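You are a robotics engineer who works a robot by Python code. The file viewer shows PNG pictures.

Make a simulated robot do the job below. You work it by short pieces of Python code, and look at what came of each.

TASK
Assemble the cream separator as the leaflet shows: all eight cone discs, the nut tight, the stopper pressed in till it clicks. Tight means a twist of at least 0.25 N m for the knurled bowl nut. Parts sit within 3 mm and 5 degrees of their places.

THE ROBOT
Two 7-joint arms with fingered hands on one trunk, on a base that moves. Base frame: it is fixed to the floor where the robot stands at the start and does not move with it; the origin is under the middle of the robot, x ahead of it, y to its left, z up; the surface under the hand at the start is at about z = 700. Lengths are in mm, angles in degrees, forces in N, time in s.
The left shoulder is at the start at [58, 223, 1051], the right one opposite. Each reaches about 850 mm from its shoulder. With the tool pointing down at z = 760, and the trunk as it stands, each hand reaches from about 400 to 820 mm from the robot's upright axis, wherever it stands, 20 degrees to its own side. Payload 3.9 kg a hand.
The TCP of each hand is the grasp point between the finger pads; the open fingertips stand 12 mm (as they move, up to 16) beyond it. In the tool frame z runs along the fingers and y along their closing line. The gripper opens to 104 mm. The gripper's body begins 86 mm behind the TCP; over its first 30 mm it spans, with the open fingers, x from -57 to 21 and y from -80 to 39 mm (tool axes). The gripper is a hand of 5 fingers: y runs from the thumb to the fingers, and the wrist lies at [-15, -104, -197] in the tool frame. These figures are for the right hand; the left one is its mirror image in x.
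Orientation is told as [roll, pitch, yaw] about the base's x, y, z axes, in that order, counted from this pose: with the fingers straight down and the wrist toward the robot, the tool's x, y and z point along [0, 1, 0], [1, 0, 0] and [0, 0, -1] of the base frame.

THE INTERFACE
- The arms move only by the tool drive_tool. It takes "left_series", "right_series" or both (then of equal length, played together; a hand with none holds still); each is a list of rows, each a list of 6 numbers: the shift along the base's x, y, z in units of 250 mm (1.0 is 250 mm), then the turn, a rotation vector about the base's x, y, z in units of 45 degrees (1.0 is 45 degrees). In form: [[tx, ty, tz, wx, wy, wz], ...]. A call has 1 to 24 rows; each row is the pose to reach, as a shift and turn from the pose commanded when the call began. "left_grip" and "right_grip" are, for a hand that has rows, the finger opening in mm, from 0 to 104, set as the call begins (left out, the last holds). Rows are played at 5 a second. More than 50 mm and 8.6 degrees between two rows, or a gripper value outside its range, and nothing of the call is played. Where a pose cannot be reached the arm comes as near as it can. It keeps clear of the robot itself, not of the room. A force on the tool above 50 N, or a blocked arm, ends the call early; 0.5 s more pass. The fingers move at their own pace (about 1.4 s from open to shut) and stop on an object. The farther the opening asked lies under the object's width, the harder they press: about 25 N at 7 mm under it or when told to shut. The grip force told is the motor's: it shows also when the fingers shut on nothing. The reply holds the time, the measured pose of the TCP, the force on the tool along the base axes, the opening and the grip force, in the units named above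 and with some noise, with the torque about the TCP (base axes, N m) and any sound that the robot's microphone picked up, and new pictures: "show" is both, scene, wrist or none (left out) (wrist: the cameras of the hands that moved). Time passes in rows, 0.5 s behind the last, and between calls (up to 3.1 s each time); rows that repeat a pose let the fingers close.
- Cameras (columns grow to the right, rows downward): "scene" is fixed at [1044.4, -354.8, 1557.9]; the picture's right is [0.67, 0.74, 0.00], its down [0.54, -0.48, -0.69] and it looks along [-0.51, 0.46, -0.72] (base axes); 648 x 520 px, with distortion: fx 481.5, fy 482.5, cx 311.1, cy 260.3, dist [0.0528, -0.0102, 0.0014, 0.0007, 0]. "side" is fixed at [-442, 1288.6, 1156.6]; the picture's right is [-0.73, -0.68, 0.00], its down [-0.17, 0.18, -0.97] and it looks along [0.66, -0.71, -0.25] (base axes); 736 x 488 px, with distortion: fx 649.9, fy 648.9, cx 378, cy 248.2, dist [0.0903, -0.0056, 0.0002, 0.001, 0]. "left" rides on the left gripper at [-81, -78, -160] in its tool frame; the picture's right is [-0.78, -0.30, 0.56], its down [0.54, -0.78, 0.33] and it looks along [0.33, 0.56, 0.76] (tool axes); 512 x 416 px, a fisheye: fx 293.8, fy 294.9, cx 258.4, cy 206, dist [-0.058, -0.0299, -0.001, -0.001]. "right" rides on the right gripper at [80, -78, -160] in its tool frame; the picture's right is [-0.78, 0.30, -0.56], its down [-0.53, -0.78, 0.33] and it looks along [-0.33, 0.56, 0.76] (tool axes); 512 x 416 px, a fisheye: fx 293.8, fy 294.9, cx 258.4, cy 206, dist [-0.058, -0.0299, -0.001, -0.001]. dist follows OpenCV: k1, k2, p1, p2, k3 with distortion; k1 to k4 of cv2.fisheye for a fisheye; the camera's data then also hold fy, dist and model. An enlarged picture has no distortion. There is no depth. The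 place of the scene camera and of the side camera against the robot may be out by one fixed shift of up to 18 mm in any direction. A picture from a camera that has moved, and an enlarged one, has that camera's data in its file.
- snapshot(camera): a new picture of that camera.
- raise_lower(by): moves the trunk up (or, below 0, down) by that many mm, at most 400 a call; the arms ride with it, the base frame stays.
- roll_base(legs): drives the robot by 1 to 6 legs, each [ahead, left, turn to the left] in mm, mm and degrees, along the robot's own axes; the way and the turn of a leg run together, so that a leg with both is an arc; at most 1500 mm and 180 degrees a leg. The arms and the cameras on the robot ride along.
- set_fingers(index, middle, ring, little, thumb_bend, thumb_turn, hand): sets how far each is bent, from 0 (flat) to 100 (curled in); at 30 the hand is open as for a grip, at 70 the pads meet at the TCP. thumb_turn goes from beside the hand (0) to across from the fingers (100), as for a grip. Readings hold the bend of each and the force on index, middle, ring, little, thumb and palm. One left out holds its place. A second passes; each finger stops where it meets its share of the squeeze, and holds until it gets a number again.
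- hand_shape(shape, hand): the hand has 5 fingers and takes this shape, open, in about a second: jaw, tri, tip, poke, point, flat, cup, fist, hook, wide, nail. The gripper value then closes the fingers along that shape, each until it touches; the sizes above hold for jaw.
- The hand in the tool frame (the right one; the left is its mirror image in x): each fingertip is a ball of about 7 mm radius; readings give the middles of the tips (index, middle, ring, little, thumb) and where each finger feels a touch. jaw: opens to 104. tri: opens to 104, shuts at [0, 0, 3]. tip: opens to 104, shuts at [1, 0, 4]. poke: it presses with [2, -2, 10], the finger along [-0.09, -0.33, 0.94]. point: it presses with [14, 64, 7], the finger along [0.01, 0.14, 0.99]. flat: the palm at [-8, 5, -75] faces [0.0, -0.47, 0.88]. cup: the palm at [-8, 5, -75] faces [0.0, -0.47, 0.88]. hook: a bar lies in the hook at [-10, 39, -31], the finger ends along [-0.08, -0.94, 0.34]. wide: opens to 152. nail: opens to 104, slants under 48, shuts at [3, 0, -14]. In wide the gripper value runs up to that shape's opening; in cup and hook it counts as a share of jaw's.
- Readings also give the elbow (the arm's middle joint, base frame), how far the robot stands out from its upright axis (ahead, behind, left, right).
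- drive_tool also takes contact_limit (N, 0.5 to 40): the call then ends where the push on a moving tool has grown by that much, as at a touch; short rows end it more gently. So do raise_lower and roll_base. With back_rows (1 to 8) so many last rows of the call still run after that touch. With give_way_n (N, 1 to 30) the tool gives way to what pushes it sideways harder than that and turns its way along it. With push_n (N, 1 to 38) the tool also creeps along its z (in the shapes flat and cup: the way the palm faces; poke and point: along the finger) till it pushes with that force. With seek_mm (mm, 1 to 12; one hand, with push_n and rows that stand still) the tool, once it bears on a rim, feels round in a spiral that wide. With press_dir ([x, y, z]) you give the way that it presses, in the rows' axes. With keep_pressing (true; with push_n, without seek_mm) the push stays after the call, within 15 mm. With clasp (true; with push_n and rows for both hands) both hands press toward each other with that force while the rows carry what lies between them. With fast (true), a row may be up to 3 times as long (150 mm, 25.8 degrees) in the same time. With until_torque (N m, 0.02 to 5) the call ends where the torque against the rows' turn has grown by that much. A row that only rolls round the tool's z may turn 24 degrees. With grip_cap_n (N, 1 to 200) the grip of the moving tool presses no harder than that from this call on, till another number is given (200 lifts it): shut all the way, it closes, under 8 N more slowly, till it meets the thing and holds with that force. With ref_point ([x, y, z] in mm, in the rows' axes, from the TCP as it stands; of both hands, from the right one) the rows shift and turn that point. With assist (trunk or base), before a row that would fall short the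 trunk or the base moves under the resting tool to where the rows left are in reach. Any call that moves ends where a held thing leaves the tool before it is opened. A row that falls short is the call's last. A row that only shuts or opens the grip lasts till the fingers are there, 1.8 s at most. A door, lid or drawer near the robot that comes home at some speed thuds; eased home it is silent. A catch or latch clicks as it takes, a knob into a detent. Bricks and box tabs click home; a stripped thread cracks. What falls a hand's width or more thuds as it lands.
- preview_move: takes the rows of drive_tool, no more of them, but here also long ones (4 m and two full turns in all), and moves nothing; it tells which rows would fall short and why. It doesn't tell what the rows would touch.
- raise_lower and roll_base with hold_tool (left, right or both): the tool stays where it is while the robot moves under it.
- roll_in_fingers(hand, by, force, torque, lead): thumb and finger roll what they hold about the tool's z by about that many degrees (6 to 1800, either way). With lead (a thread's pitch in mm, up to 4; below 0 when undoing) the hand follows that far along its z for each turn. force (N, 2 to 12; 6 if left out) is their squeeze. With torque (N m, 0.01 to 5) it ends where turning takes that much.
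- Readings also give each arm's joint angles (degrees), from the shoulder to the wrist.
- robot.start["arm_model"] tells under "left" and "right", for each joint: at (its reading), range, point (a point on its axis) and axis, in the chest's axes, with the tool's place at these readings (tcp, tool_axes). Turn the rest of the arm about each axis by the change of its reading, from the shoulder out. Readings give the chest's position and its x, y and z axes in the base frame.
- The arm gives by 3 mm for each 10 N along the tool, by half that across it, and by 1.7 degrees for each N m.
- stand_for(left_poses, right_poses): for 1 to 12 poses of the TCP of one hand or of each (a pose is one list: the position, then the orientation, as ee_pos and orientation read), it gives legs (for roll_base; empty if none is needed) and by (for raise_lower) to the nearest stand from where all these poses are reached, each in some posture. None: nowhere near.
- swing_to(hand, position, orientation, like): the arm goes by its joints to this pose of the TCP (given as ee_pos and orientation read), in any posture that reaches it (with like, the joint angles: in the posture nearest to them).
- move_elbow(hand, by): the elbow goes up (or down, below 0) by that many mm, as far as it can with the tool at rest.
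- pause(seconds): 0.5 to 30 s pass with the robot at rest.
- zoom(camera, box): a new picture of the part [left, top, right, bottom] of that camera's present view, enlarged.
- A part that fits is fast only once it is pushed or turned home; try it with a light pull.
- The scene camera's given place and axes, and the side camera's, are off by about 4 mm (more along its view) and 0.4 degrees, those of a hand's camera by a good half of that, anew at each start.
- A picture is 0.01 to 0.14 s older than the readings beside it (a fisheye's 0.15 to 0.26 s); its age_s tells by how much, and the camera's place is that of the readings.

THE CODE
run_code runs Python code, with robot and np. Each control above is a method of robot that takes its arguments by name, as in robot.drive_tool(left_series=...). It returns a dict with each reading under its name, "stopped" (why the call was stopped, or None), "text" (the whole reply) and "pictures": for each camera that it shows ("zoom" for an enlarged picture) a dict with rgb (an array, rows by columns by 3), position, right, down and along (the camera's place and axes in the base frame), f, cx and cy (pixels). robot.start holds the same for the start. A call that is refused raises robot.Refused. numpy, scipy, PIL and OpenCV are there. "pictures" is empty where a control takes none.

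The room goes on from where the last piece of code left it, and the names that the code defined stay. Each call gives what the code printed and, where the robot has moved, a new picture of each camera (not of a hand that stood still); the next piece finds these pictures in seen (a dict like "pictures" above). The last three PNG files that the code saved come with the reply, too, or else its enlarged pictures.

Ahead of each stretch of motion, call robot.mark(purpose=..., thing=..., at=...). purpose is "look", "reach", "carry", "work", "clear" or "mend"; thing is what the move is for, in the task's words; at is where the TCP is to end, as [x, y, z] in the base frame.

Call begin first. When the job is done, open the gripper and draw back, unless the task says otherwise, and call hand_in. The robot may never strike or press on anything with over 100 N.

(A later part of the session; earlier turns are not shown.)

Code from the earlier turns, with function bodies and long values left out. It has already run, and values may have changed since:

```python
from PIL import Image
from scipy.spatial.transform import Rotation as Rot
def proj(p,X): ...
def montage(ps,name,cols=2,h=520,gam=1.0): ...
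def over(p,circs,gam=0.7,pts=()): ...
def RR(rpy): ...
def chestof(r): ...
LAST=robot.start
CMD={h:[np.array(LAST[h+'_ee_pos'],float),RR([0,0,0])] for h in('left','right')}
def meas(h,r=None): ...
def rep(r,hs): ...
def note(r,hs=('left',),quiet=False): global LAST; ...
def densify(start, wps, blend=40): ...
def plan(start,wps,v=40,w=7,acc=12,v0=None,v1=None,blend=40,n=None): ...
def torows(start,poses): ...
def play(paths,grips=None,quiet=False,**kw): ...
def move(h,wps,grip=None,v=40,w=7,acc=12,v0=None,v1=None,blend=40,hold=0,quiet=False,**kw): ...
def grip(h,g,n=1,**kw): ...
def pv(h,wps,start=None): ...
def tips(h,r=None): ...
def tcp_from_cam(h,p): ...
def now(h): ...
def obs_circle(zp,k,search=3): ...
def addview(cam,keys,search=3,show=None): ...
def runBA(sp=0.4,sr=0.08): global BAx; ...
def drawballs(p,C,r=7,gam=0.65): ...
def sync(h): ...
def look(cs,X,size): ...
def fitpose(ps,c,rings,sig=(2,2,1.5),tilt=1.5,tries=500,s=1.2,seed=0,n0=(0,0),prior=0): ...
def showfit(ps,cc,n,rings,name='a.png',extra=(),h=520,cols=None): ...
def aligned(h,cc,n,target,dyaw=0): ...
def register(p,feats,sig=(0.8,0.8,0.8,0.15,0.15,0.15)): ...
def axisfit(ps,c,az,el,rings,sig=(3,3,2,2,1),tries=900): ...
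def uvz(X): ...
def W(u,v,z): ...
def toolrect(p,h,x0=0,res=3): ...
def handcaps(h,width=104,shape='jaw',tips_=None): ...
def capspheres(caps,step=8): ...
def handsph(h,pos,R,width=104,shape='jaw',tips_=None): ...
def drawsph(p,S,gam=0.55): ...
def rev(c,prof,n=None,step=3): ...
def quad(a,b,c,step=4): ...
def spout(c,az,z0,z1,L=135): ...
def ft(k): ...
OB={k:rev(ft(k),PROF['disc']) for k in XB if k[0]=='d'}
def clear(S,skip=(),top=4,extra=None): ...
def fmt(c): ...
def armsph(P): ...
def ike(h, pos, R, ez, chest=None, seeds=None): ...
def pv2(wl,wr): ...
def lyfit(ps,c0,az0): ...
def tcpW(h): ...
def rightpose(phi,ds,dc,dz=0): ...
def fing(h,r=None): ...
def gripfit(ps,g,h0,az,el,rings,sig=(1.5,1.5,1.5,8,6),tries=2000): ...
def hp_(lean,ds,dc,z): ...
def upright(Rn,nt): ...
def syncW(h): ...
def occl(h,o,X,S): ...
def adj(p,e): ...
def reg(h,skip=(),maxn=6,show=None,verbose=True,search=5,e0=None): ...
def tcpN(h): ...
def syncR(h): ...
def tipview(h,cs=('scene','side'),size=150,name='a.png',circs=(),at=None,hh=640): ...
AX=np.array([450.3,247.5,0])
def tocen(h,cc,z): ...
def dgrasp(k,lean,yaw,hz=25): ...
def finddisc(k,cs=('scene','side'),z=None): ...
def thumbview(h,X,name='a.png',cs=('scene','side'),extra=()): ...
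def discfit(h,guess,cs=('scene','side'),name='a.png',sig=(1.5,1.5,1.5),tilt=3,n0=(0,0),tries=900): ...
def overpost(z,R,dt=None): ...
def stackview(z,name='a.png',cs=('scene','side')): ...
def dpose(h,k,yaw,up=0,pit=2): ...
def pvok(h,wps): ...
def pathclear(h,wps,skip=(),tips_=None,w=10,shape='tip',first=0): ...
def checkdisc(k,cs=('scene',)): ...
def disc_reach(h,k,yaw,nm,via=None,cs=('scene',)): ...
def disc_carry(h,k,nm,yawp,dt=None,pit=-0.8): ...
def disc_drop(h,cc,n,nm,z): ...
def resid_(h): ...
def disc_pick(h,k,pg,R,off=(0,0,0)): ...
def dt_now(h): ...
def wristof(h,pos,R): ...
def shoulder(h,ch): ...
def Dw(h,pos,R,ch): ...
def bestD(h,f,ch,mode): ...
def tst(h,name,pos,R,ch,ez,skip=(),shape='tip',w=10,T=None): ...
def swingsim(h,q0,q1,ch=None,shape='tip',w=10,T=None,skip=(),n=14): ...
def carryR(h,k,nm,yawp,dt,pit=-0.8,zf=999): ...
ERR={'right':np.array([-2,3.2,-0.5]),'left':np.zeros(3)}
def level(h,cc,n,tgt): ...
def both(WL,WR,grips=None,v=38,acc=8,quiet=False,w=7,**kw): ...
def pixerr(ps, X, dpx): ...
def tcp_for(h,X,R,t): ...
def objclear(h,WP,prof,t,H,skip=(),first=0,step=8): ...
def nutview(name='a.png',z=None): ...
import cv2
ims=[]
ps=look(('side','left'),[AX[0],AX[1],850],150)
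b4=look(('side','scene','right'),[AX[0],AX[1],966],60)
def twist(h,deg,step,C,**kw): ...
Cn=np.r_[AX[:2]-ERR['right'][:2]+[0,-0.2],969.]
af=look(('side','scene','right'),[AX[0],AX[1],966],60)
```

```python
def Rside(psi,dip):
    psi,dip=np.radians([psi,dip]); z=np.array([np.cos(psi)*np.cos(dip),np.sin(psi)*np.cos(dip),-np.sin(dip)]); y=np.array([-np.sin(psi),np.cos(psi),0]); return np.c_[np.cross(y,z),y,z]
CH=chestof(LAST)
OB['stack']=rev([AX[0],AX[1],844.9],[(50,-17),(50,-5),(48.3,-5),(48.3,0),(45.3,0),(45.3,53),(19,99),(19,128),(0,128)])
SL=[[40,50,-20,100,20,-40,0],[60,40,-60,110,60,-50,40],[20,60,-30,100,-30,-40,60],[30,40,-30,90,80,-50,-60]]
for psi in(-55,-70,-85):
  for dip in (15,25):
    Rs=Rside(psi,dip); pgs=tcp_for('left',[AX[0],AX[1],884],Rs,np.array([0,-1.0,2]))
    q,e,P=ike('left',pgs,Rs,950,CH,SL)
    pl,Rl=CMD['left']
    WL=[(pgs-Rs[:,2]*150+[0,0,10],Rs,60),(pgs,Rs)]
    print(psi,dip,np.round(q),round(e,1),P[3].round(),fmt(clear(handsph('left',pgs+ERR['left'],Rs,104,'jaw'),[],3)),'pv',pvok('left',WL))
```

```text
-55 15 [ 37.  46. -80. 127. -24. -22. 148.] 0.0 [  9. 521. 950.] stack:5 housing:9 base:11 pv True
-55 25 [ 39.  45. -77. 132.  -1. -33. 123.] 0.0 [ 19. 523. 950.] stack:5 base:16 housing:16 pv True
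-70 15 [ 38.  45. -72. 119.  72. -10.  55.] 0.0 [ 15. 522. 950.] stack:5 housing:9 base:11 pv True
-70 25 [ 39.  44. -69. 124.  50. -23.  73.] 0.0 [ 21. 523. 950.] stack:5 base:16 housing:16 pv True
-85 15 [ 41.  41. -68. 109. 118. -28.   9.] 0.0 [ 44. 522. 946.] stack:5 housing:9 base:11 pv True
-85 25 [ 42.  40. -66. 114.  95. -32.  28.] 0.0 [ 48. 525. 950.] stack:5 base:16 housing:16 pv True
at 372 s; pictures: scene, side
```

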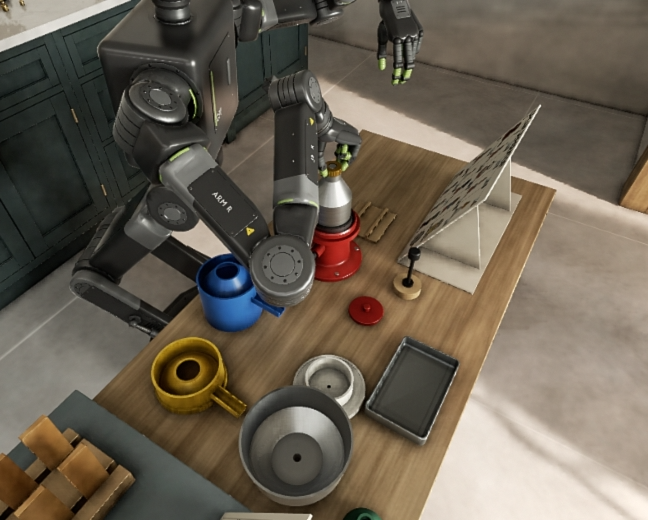

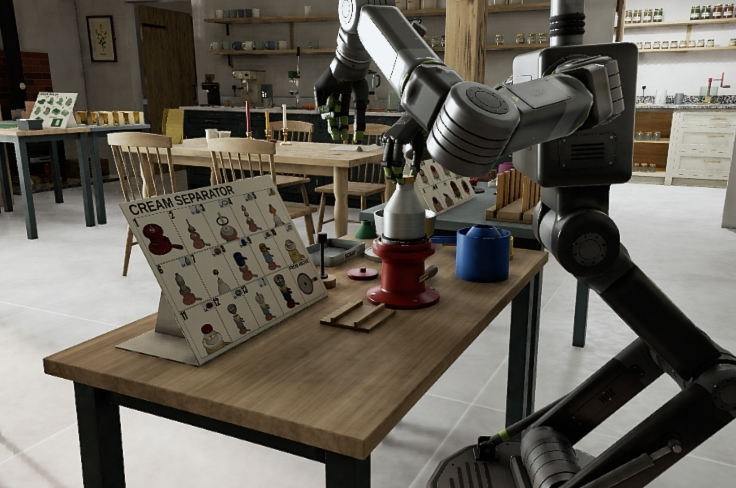

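```python
Rs=Rside(-85,20); pgs=tcp_for('left',[AX[0],AX[1],884],Rs,np.array([0,-1.0,2]))
WL=[(pgs-Rs[:,2]*170+[0,0,10],Rs,70),(pgs-Rs[:,2]*62,Rs)]
def twistpath(h,deg,n,C,start=None):
    p0,R0=start or CMD[h]; out=[]
    for k in range(1,n+1):
        s=k/n; s=s*s*(3-2*s); Q=Rot.from_euler('z',deg*s,degrees=True).as_matrix(); out.append((C+Q@(p0-C),Q@R0))
    return out
PL=plan(CMD['left'],WL,v=36,acc=8); PR=twistpath('right',72,len(PL),Cn); print(len(PL))
def handdist(pl,pr,wl=120,sl='wide',wr=52,sr='tri'):
    A=handsph('left',pl[0],pl[1],wl,sl); B=handsph('right',pr[0],pr[1],wr,sr)
    return (np.linalg.norm(A[:,None,:3]-B[None,:,:3],axis=2)-A[:,None,3]-B[None,:,3]).min()
print([int(handdist(a,b)) for a,b in zip(PL,PR)],[int(handdist((pgs,Rs),b)) for b in PR[::3]])
print(pathclear('left',WL+[(pgs,Rs)],[],None,w=120,shape='wide'),fmt(clear(handsph('left',pgs+ERR['left'],Rs,120,'wide'),[],3)))
print(robot.preview_move(left_series=torows(CMD['left'],PL+[(pgs-Rs[:,2]*30,Rs),(pgs,Rs)]),right_series=torows(CMD['right'],PR+[PR[-1]]*2))['text'])
```

```text
17
[150, 145, 140, 133, 127, 123, 122, 123, 126, 128, 126, 115, 95, 81, 72, 68, 67] [42, 42, 43, 48, 48, 49]
(8.0, 'stack', 22) stack:11 housing:19 base:21
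every row is in reach
left fingertips at the last pose, as now bent (base frame): [[490.0, 245.0, 891.0], [490.0, 252.0, 874.0], [440.0, 309.0, 879.0], [439.0, 319.0, 871.0], [415.0, 243.0, 883.0]]
right fingertips at the last pose, as now bent (base frame): [[430.0, 245.0, 965.0], [437.0, 260.0, 965.0], [466.0, 266.0, 1035.0], [470.0, 277.0, 1040.0], [474.0, 236.0, 966.0]]
at 372 s; pictures: scene, side
```

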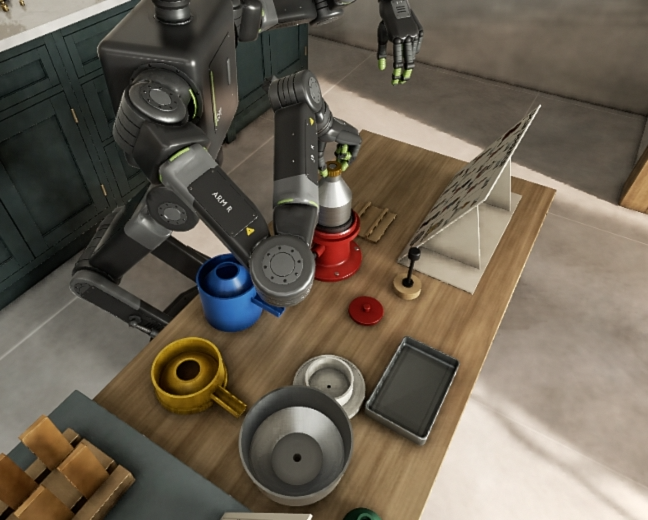

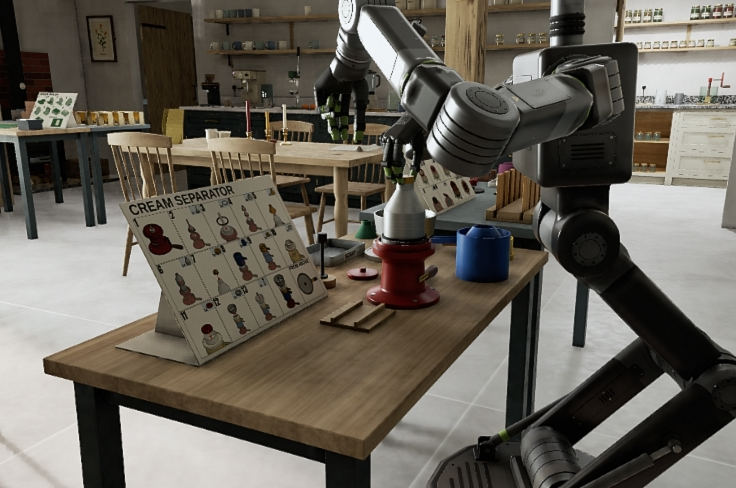

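```python
robot.mark(purpose='reach',thing='hood',at=[float(x) for x in pgs])
r=note(robot.hand_shape(shape='wide',hand='left'),quiet=True)
r=grip('right',54,1,quiet=True)
r=play({'left':PL,'right':PR},{'left':124}); fing('left')
T=tips('left')+ERR['left']; ims=[]
for p in look(('scene','side'),[AX[0],AX[1]+30,890],240): ims.append(drawballs({**p,'rgb':over(p,[([AX[0],AX[1],898],45.3)],1)},T,7.8,0.55))
montage(ims,'a.png',h=620,cols=2)
```

```text
t=378.9 stopped=None
 left pos [448.3, 307.5, 906.2] rpy [-70.0, -0.1, 5.1] (cmd [448.5 306.3 905.7] [-70.   0.   5.]) F [-0.4, -0.5, 0.5] T [0.0, -0.01, 0.0] w 124.1 gf 0.0
   ff [0.1, 0.1, 0.0, 0.0, 0.0, 0.0] q [35.6, 41.3, -50.3, 108.5, 109.2, -43.8, 15.7] elbow [21.5, 513.5, 937.6]
 right pos [451.9, 245.0, 968.9] rpy [0.1, 0.0, 157.7] (cmd [452.3 244.9 969. ] [ -0.2   0.2 158. ]) F [0.0, 0.2, 0.3] T [0.02, 0.02, 0.05] w 54.0 gf 0.0
   ff [0.0, 0.0, 0.0, 0.0, 0.1, 0.1] q [64.8, 34.2, -51.6, 118.7, 102.0, -90.1, -36.6] elbow [645.7, -32.3, 1025.6]
 chest [169.1, 72.1, 1149.1] ["left joints allow a turn about the tool's z of: [160.0, -190.0]", "right joints allow a turn about the tool's z of: [70.0, -160.0]"]
 tips [[-5.6, 68.6, -3.5], [11.3, 69.8, -1.3], [26.6, 70.0, -5.7], [43.5, 67.1, -26.0], [-0.2, -70.0, -4.2]] 
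 touch None ff [0.1, 0.1, 0.0, 0.0, 0.0, 0.0] bend [25.0, 24.0, 23.0, 17.0, 0.0, 100.0]
at 379 s; pictures: scene, right, left, side, a.png
```

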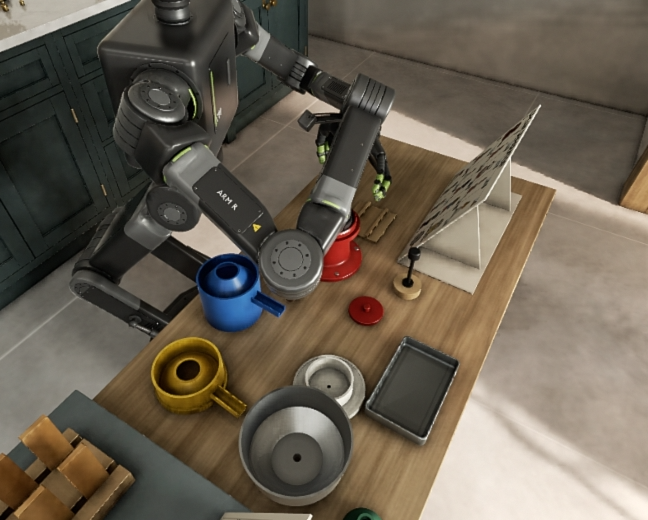

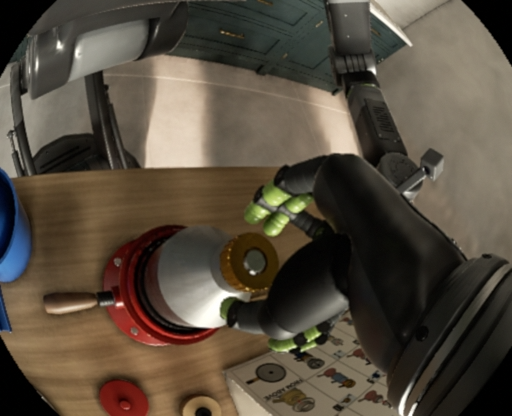

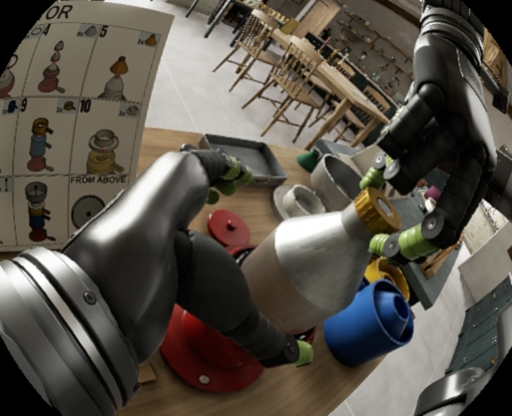

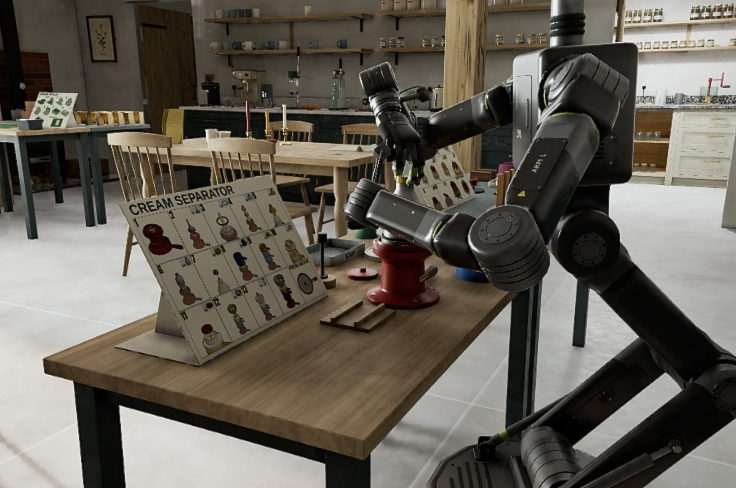

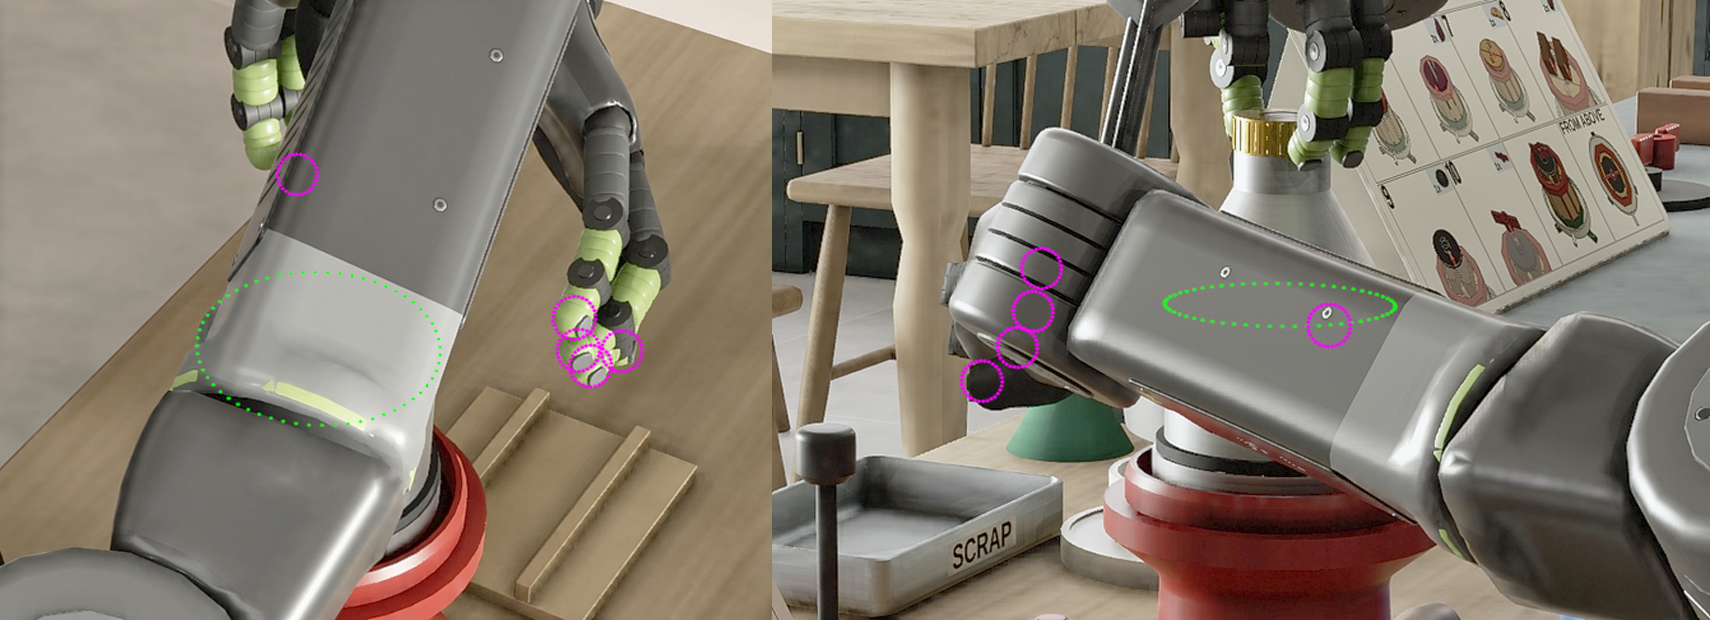

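```python
r=move('left',[(pgs,Rs)],v=14,acc=5,quiet=True); print(r['stopped'],r['left_force'],r['left_finger forces']); assert not r['stopped']
r=grip('left',0,6,grip_cap_n=18); fing('left')
robot.mark(purpose='work',thing='knurled bowl nut',at=[float(x) for x in meas('right')[0]])
r=grip('right',19,5,grip_cap_n=30); fing('right'); print(r['left_force'],r['left_wrist_torque'],r['left_finger forces'])
b4=look(('side','left','right'),[AX[0],AX[1],966],70)
montage([p['rgb'] for p in b4],'a.png',h=400,cols=3)
```

```text
None [-1.0, 0.2, 0.3] [0.0, 0.0, 0.1, 0.0, 0.0, 0.0]
t=383.4 stopped=None
 left pos [452.3, 248.5, 883.4] rpy [-70.0, -0.2, 5.1] (cmd [453.5 248.3 884.5] [-70.   0.   5.]) F [-0.7, 0.9, 0.5] T [-0.02, -0.05, -0.03] w 88.5 gf 18.3
   ff [7.4, 4.9, 2.9, 0.0, 15.9, 0.0] q [33.5, 37.2, -56.3, 111.6, 98.8, -36.9, 21.4] elbow [37.7, 501.0, 918.3]
 chest [169.1, 72.1, 1149.1] ["left joints allow a turn about the tool's z of: [180.0, -190.0]"]
 tips [[-6.1, 50.0, 3.9], [11.7, 48.3, 4.7], [26.9, 47.1, -0.3], [43.5, 46.6, -13.4], [0.1, -49.3, 3.8]] 
 touch [[-5.9, 45.3, 5.3], [11.4, 43.9, 4.5], [26.2, 42.7, 1.3], None, [-0.3, -44.8, -0.3]] ff [7.4, 4.9, 2.9, 0.0, 15.9, 0.0] bend [36.0, 38.0, 40.0, 41.0, 36.0, 98.0]
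t=385.4 stopped=None
 right pos [452.3, 244.9, 968.6] rpy [0.1, 0.0, 157.7] (cmd [452.3 244.9 969. ] [ -0.2   0.2 158. ]) F [0.7, 0.4, -0.5] T [-0.01, -0.02, 0.0] w 26.0 gf 25.1
   ff [12.2, 11.2, 0.0, 0.0, 22.8, 0.1] q [64.8, 34.3, -51.6, 118.7, 102.0, -90.1, -36.7] elbow [645.7, -32.3, 1025.6]
 chest [169.2, 72.2, 1149.1] ["right joints allow a turn about the tool's z of: [70.0, -160.0]"]
 tips [[9.0, 20.1, 3.8], [-9.5, 20.0, 4.4], [-25.0, -5.7, -64.2], [-36.2, -6.3, -70.2], [-0.8, -23.6, 3.3]] 
 touch [[8.0, 15.4, 3.8], [-7.0, 15.9, 3.0], None, None, [0.0, -19.2, 3.8]] ff [12.2, 11.2, 0.0, 0.0, 22.8, 0.1] bend [60.0, 60.0, 100.0, 100.0, 58.0, 100.0]
[0.4, -0.2, -0.3] [0.01, -0.05, 0.01] [7.3, 4.8, 2.9, 0.0, 16.1, 0.1]
at 385 s; pictures: scene, right, left, side, a.png
```

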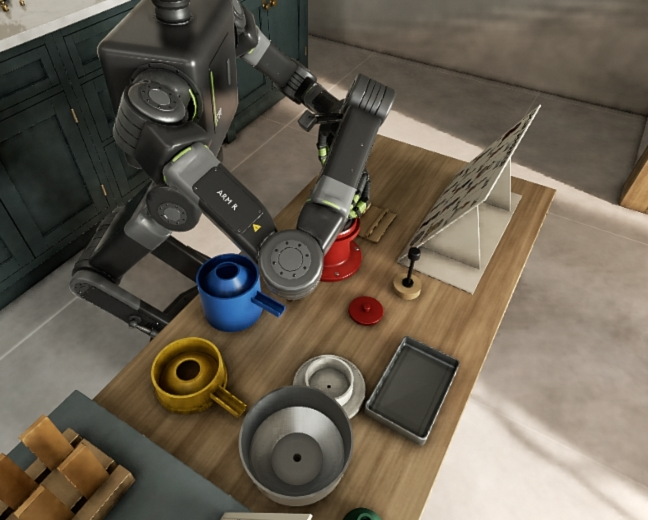

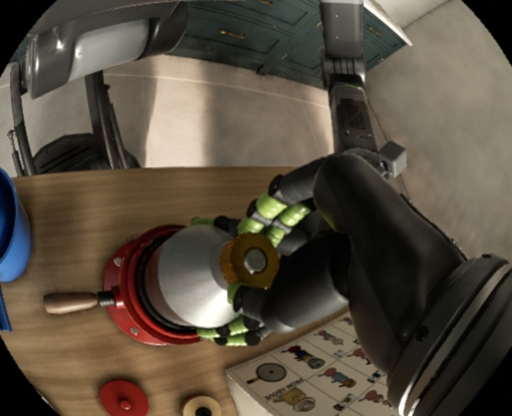

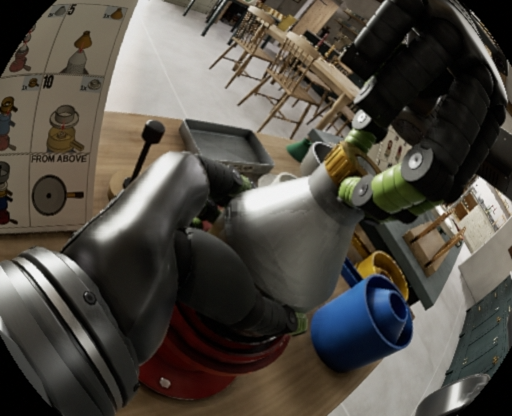

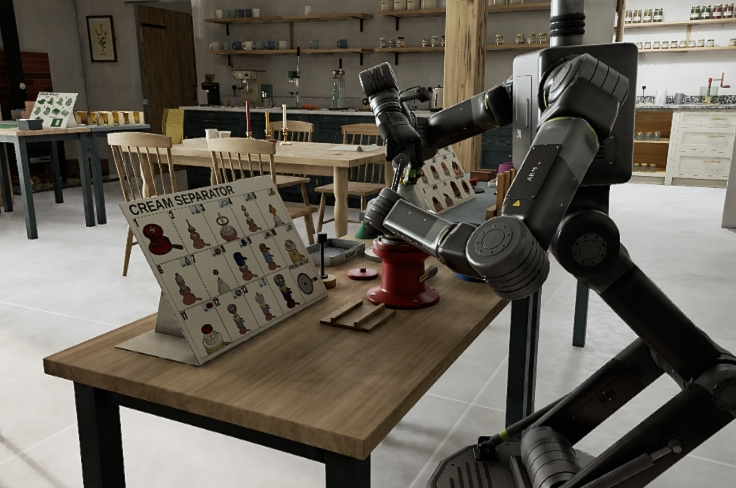

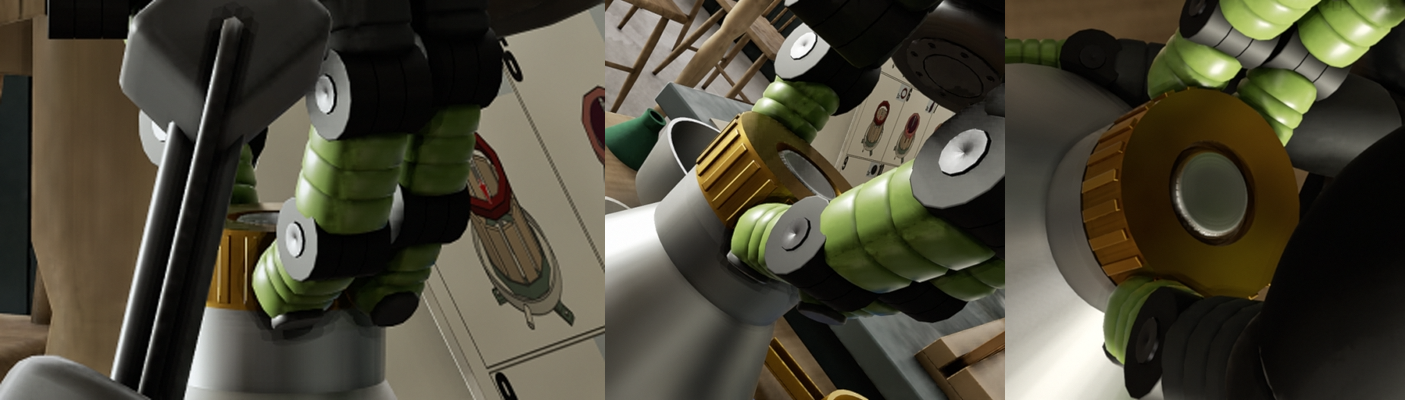

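```python
r=twist('right',-24,2,Cn,until_torque=0.38); fing('right'); print('left',r['left_force'],r['left_wrist_torque'],r['left_finger forces'],[l for l in r['text'].split('\n') if 'sound' in l or 'heard' in l])
af=look(('side','left','right'),[AX[0],AX[1],966],70)
montage([p['rgb'] for p in b4+af],'a.png',h=400,cols=3)
```

```text
t=388.7 stopped=None
 right pos [450.4, 244.9, 969.7] rpy [0.0, 0.1, 134.4] (cmd [452.8 245.2 969. ] [ -0.2   0.2 134. ]) F [-0.6, -1.9, 2.5] T [0.01, 0.06, 0.17] w 23.3 gf 14.0
   ff [6.9, 7.3, 0.0, 0.1, 11.9, 0.0] q [63.2, 39.0, -50.6, 127.5, 90.6, -82.7, -12.9] elbow [650.9, -58.8, 1026.0]
 chest [169.2, 71.5, 1149.9] ["right joints allow a turn about the tool's z of: [50.0, -180.0]"]
 tips [[8.7, 15.5, 3.5], [-9.5, 20.0, 4.4], [-25.2, -3.6, -66.0], [-36.2, -6.3, -70.2], [-1.0, -20.1, 1.7]] 
 touch [[8.6, 13.7, 3.1], [-6.0, 17.4, 9.2], None, None, [-1.1, -17.5, 2.2]] ff [6.9, 7.3, 0.0, 0.1, 11.9, 0.0] bend [64.0, 60.0, 100.0, 100.0, 61.0, 100.0]
left [0.1, 2.8, 0.3] [-0.01, 0.02, -0.17] [7.6, 4.8, 2.7, 0.0, 14.3, 0.0] []
at 389 s; pictures: scene, right, side, a.png
```

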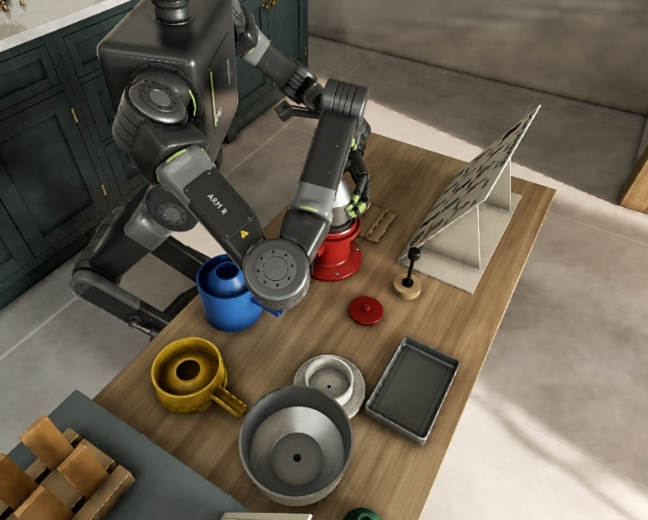

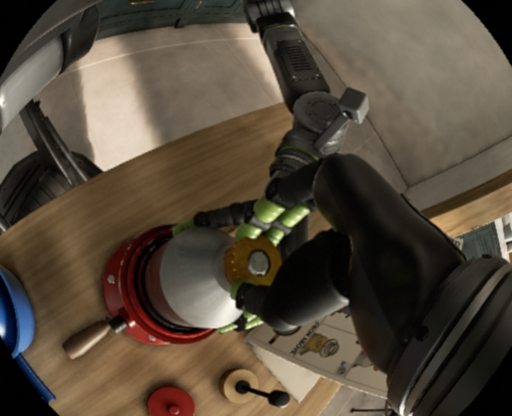

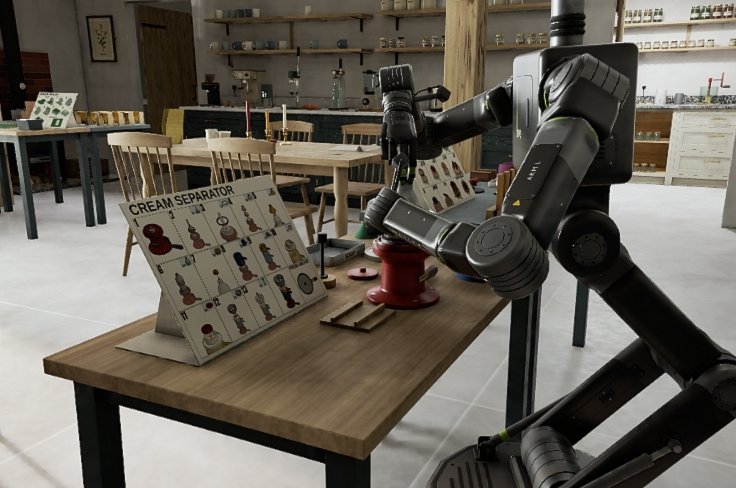

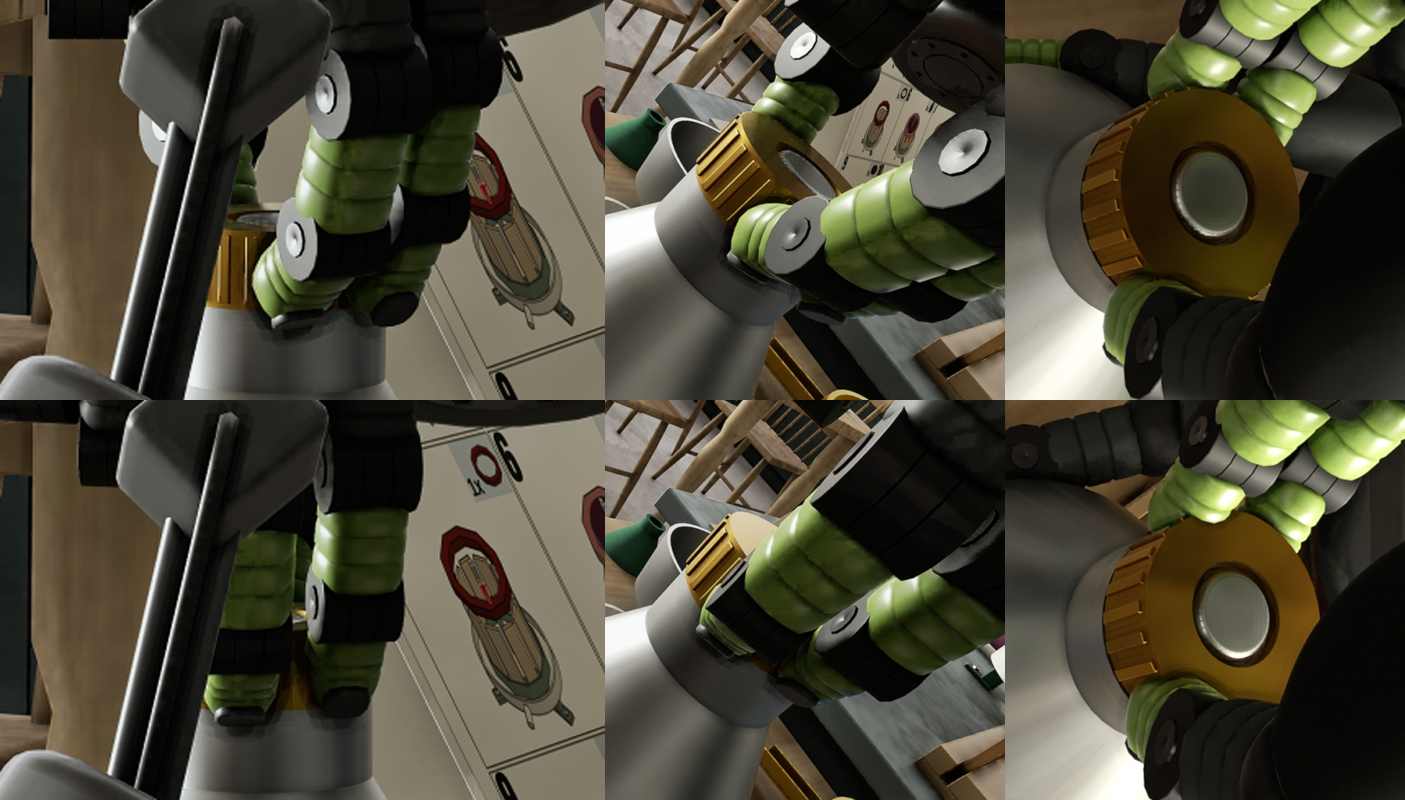

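```python
from scipy.ndimage import map_coordinates
def unwrap(p,c,r,z0,z1,a0,a1,da=0.2,nz=40):
    A=np.radians(np.arange(a0,a1,da)); Z=np.linspace(z1,z0,nz)
    X=np.array([[c[0]+r*np.cos(a),c[1]+r*np.sin(a),c[2]+z] for z in Z for a in A]); uv=proj(p,X)
    return np.stack([map_coordinates(p['rgb'][...,k].astype(float),[uv[:,1],uv[:,0]],order=1).reshape(nz,len(A)) for k in range(3)],-1).astype(np.uint8)
rows=[]
for nm,ps in (('b4',b4),('af',af)):
    c,n=fitpose([ps[2]],np.r_[AX[:2]-ERR['right'][:2],972.9],[(0,19),(0,9.5)],sig=(2,2,0),tilt=0,tries=200)
    rows.append(unwrap(ps[2],c,19.5,-18,2,-180,-40,nz=90))
im=np.vstack(rows); im=cv2.resize(im,None,fx=2,fy=2); 
for a in range(-180,-40,15): cv2.line(im,(int((a+180)*10),170),(int((a+180)*10),190),(0,255,0),1)
Image.fromarray(im).save('a.png')
montage([p['rgb'] for p in look(('left','right'),[AX[0],AX[1],966],60)],'b.png',h=640,cols=2)
```

```text
fit [454.21, 242.89, 972.9] tilt [0.0, 0.0] score 2.55
fit [457.11, 244.43, 972.9] tilt [0.0, 0.0] score 2.57
at 389 s; pictures: a.png, b.png
```

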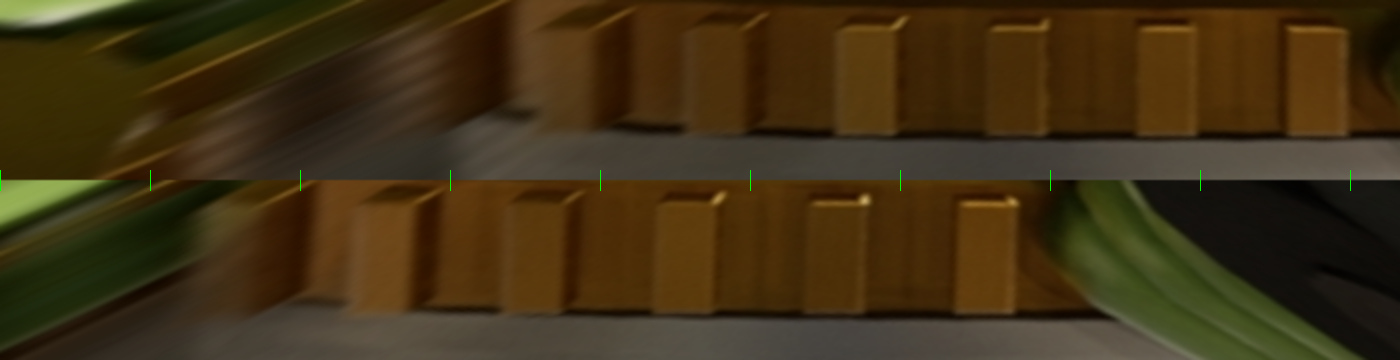

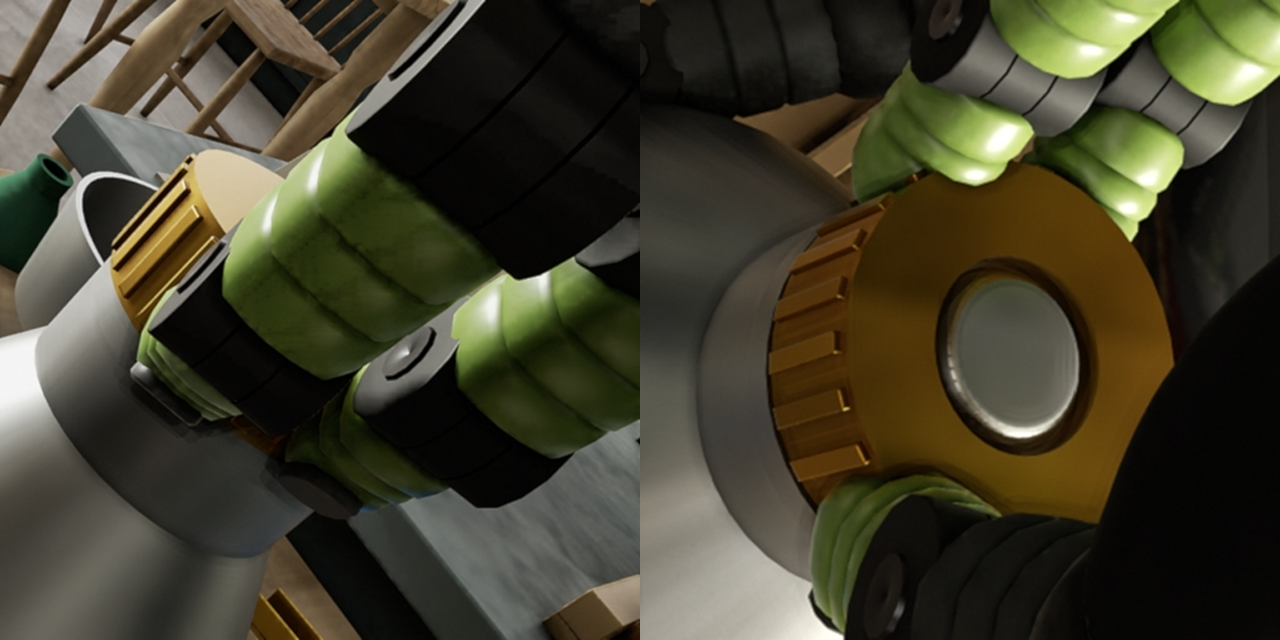

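```python
r=grip('right',46,1,quiet=True); print(r['right_wrist_torque'],r['left_wrist_torque'],r['right_force'])
p0,R0=CMD['right']; CMD_=p0.copy()
r=play({'right':[(p0+[0,0,0.6],R0)]*7},{'right':9},False,grip_cap_n=31); fing('right'); print('left',r['left_force'],r['left_wrist_torque'],r['left_finger forces'])
def ribphase(name=None):
    p=look(('right',),[AX[0],AX[1],966],70)[0]
    c,n=fitpose([p],np.r_[AX[:2]-ERR['right'][:2],972.9],[(0,19),(0,9.5)],sig=(2,2,0),tilt=0,tries=150)
    az=np.degrees(np.arctan2(*(p['position']-c)[[1,0]])); a0=round(az)-22
    u=unwrap(p,c,19.5,-11,-3,a0,a0+45,da=0.25,nz=12).astype(float).sum(2).mean(0); u=u-np.polyval(np.polyfit(np.arange(len(u)),u,2),np.arange(len(u)))
    A=np.arange(a0,a0+45,0.25); ph=np.degrees(np.angle(np.sum(u*np.exp(1j*np.radians(A*24)))))/24
    print('rib phase %.1f (mod 15)'%(ph%15)); return p
p=ribphase(); montage([p['rgb']],'a.png',h=500,cols=1)
```

```text
[0.03, 0.0, 0.01] [0.08, 0.0, 0.0] [-0.5, 0.3, -0.4]
t=392.3 stopped=None
 right pos [452.6, 244.6, 969.0] rpy [-0.1, 0.2, 134.1] (cmd [452.8 245.2 969.6] [0. 0. 0.]) F [0.3, -1.1, -0.2] T [-0.01, -0.02, 0.06] w 25.9 gf 25.5
   ff [9.5, 13.1, 0.1, 0.0, 23.0, 0.1] q [63.2, 39.1, -50.7, 127.7, 90.4, -82.6, -12.6] elbow [650.9, -58.8, 1026.0]
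 chest [169.4, 71.4, 1149.9] ["right joints allow a turn about the tool's z of: [50.0, -180.0]"]
 tips [[9.3, 18.8, 3.4], [-9.4, 21.1, 4.5], [-24.2, -4.3, -66.3], [-37.9, -4.5, -69.5], [-0.3, -22.9, 3.4]] 
 touch [[7.2, 15.5, 3.4], [-7.7, 16.9, 4.6], None, None, [-0.4, -19.6, 3.2]] ff [9.5, 13.1, 0.1, 0.0, 23.0, 0.1] bend [61.0, 59.0, 100.0, 100.0, 58.0, 100.0]
left [-0.8, -0.6, 0.8] [0.05, -0.01, -0.04] [7.3, 4.2, 2.5, 0.1, 15.2, 0.0]
fit [454.45, 243.01, 972.9] tilt [0.0, 0.0] score 2.85
rib phase 9.4 (mod 15)
at 392 s; pictures: scene, right, side, a.png
```

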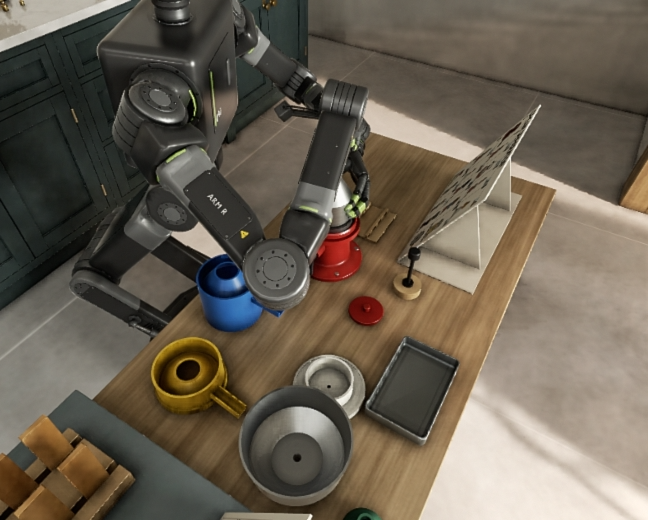

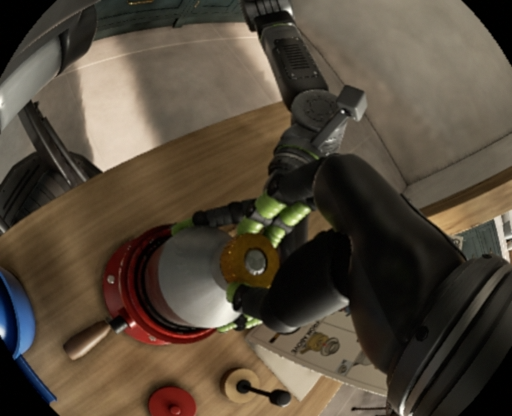

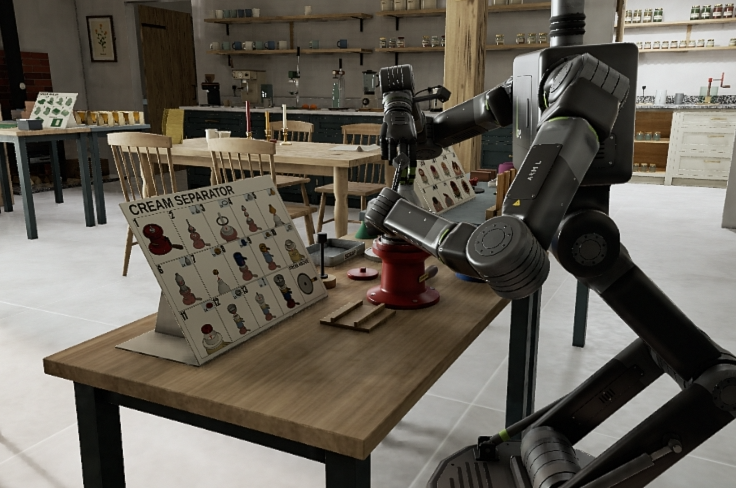

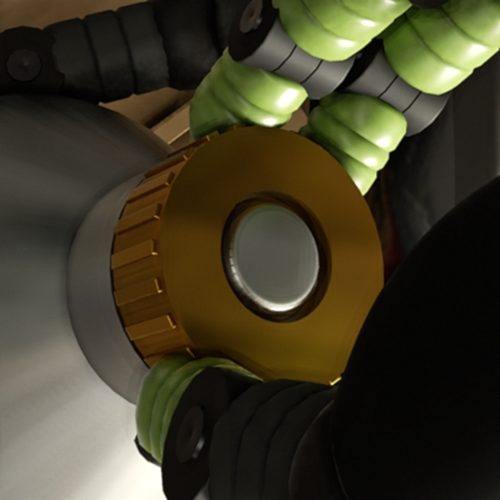

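```python
def tstep(deg):
    p0,R0=CMD['right']; out=[]; n=int(np.ceil(abs(deg)/2.5))
    for k in range(1,n+1):
        Q=Rot.from_euler('z',deg*k/n,degrees=True).as_matrix(); out.append((Cn+Q@(p0-Cn),Q@R0))
    r=play({'right':out},None,True)
    print('yaw',r['right_orientation'][2],'Tr',r['right_wrist_torque'],'Tl',r['left_wrist_torque'],'Fr',r['right_force'],'w',r['right_grip_width'],'ff',r['right_finger forces'],r['stopped'],[l for l in r['text'].split('\n') if 'sound' in l or 'crack' in l]); ribphase()
    return r
for i in range(4):
    r=tstep(-7)
    if r['right_wrist_torque'][2]>0.36 or r['right_grip_width']<21 or r['stopped']: break
fing('right'); p=ribphase(); montage([p['rgb']],'a.png',h=500,cols=1)
```

```text
yaw 127.3 Tr [-0.04, 0.0, 0.08] Tl [0.01, -0.05, -0.18] Fr [-0.2, -0.5, -0.1] w 25.7 ff [10.5, 12.9, 0.0, 0.0, 22.7, 0.0] None []
fit [455.73, 242.32, 972.9] tilt [0.0, 0.0] score 3.29
rib phase 8.1 (mod 15)
yaw 120.4 Tr [-0.02, 0.04, 0.26] Tl [0.01, -0.02, -0.19] Fr [0.6, -0.1, 1.4] w 25.0 ff [16.6, 14.7, 0.1, 0.0, 23.4, 0.1] None []
fit [453.99, 243.25, 972.9] tilt [0.0, 0.0] score 2.88
rib phase 3.7 (mod 15)
yaw 113.4 Tr [0.06, 0.0, 0.37] Tl [-0.03, 0.03, -0.29] Fr [-1.6, 0.7, -1.0] w 24.4 ff [17.8, 14.4, 0.0, 0.0, 23.2, 0.1] None []
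fit [454.93, 242.19, 972.9] tilt [0.0, 0.0] score 2.86
rib phase 11.5 (mod 15)
 tips [[10.3, 19.2, 3.6], [-9.0, 21.2, 4.5], [-25.7, -3.8, -66.2], [-37.9, -4.5, -69.5], [-2.8, -23.2, 2.8]] 
 touch [[7.0, 16.0, 3.8], [-6.9, 17.8, 3.7], None, None, [-2.3, -18.7, 3.0]] ff [17.8, 14.4, 0.0, 0.0, 23.2, 0.1] bend [61.0, 59.0, 100.0, 100.0, 58.0, 100.0]
fit [454.93, 242.19, 972.9] tilt [0.0, 0.0] score 2.89
rib phase 11.5 (mod 15)
at 396 s; pictures: scene, right, side, a.png
```

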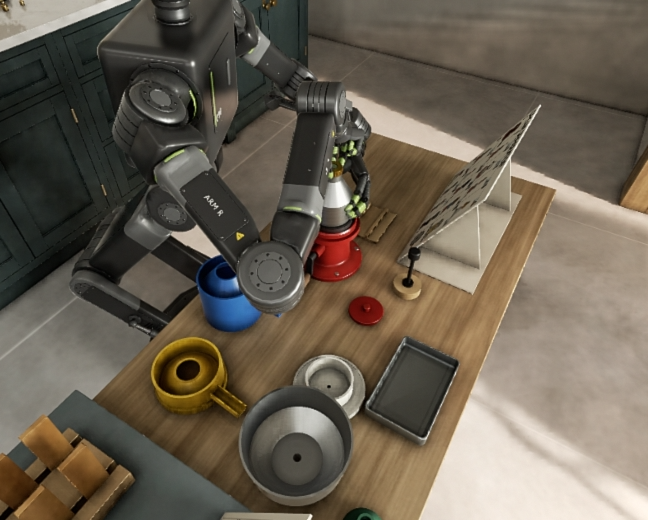

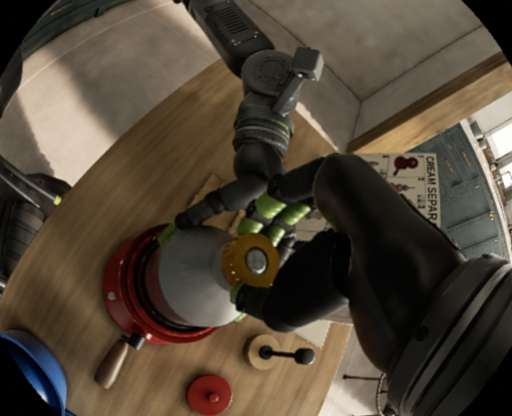

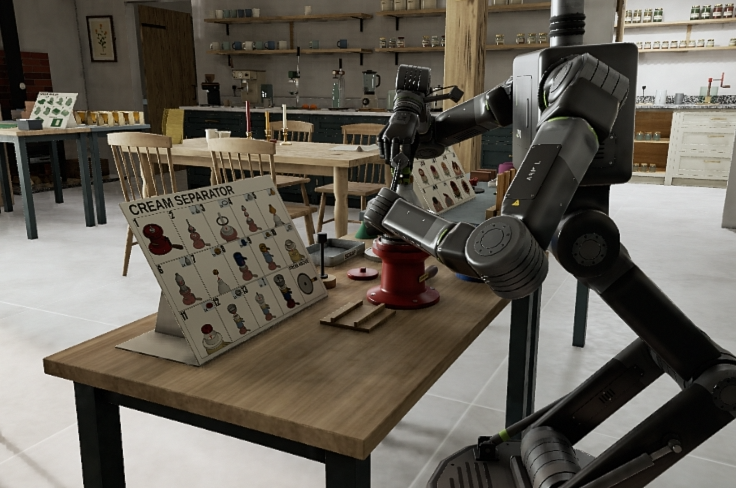

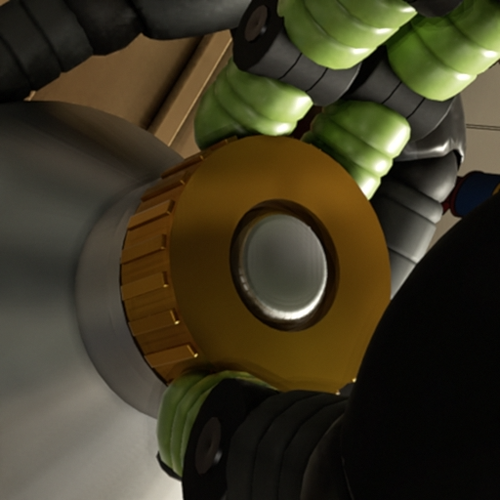

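```python
r=tstep(-8)
fing('right'); print(r['left_finger forces'])
p=ribphase(); montage([p['rgb'],look(('side',),[AX[0],AX[1],966],70)[0]['rgb']],'a.png',h=500,cols=2)
```

```text
yaw 106.1 Tr [0.02, 0.03, 0.51] Tl [-0.06, 0.0, -0.44] Fr [-1.9, 0.4, 0.9] w 24.3 ff [17.9, 14.1, 0.0, 0.1, 24.3, 0.1] None []
fit [452.51, 242.19, 972.9] tilt [0.0, 0.0] score 3.17
rib phase 6.0 (mod 15)
 tips [[10.3, 19.2, 3.6], [-7.7, 21.6, 3.7], [-25.7, -3.8, -66.2], [-37.9, -4.5, -69.5], [-3.0, -22.8, 3.2]] 
 touch [[8.3, 15.9, 2.7], [-5.6, 17.5, 3.7], None, None, [-1.2, -18.3, 3.5]] ff [17.9, 14.1, 0.0, 0.1, 24.3, 0.1] bend [61.0, 59.0, 100.0, 100.0, 58.0, 100.0]
[7.6, 4.3, 3.2, 0.0, 13.7, 0.0]
fit [452.53, 242.19, 972.9] tilt [0.0, 0.0] score 3.18
rib phase 6.0 (mod 15)
at 397 s; pictures: scene, right, side, a.png
```

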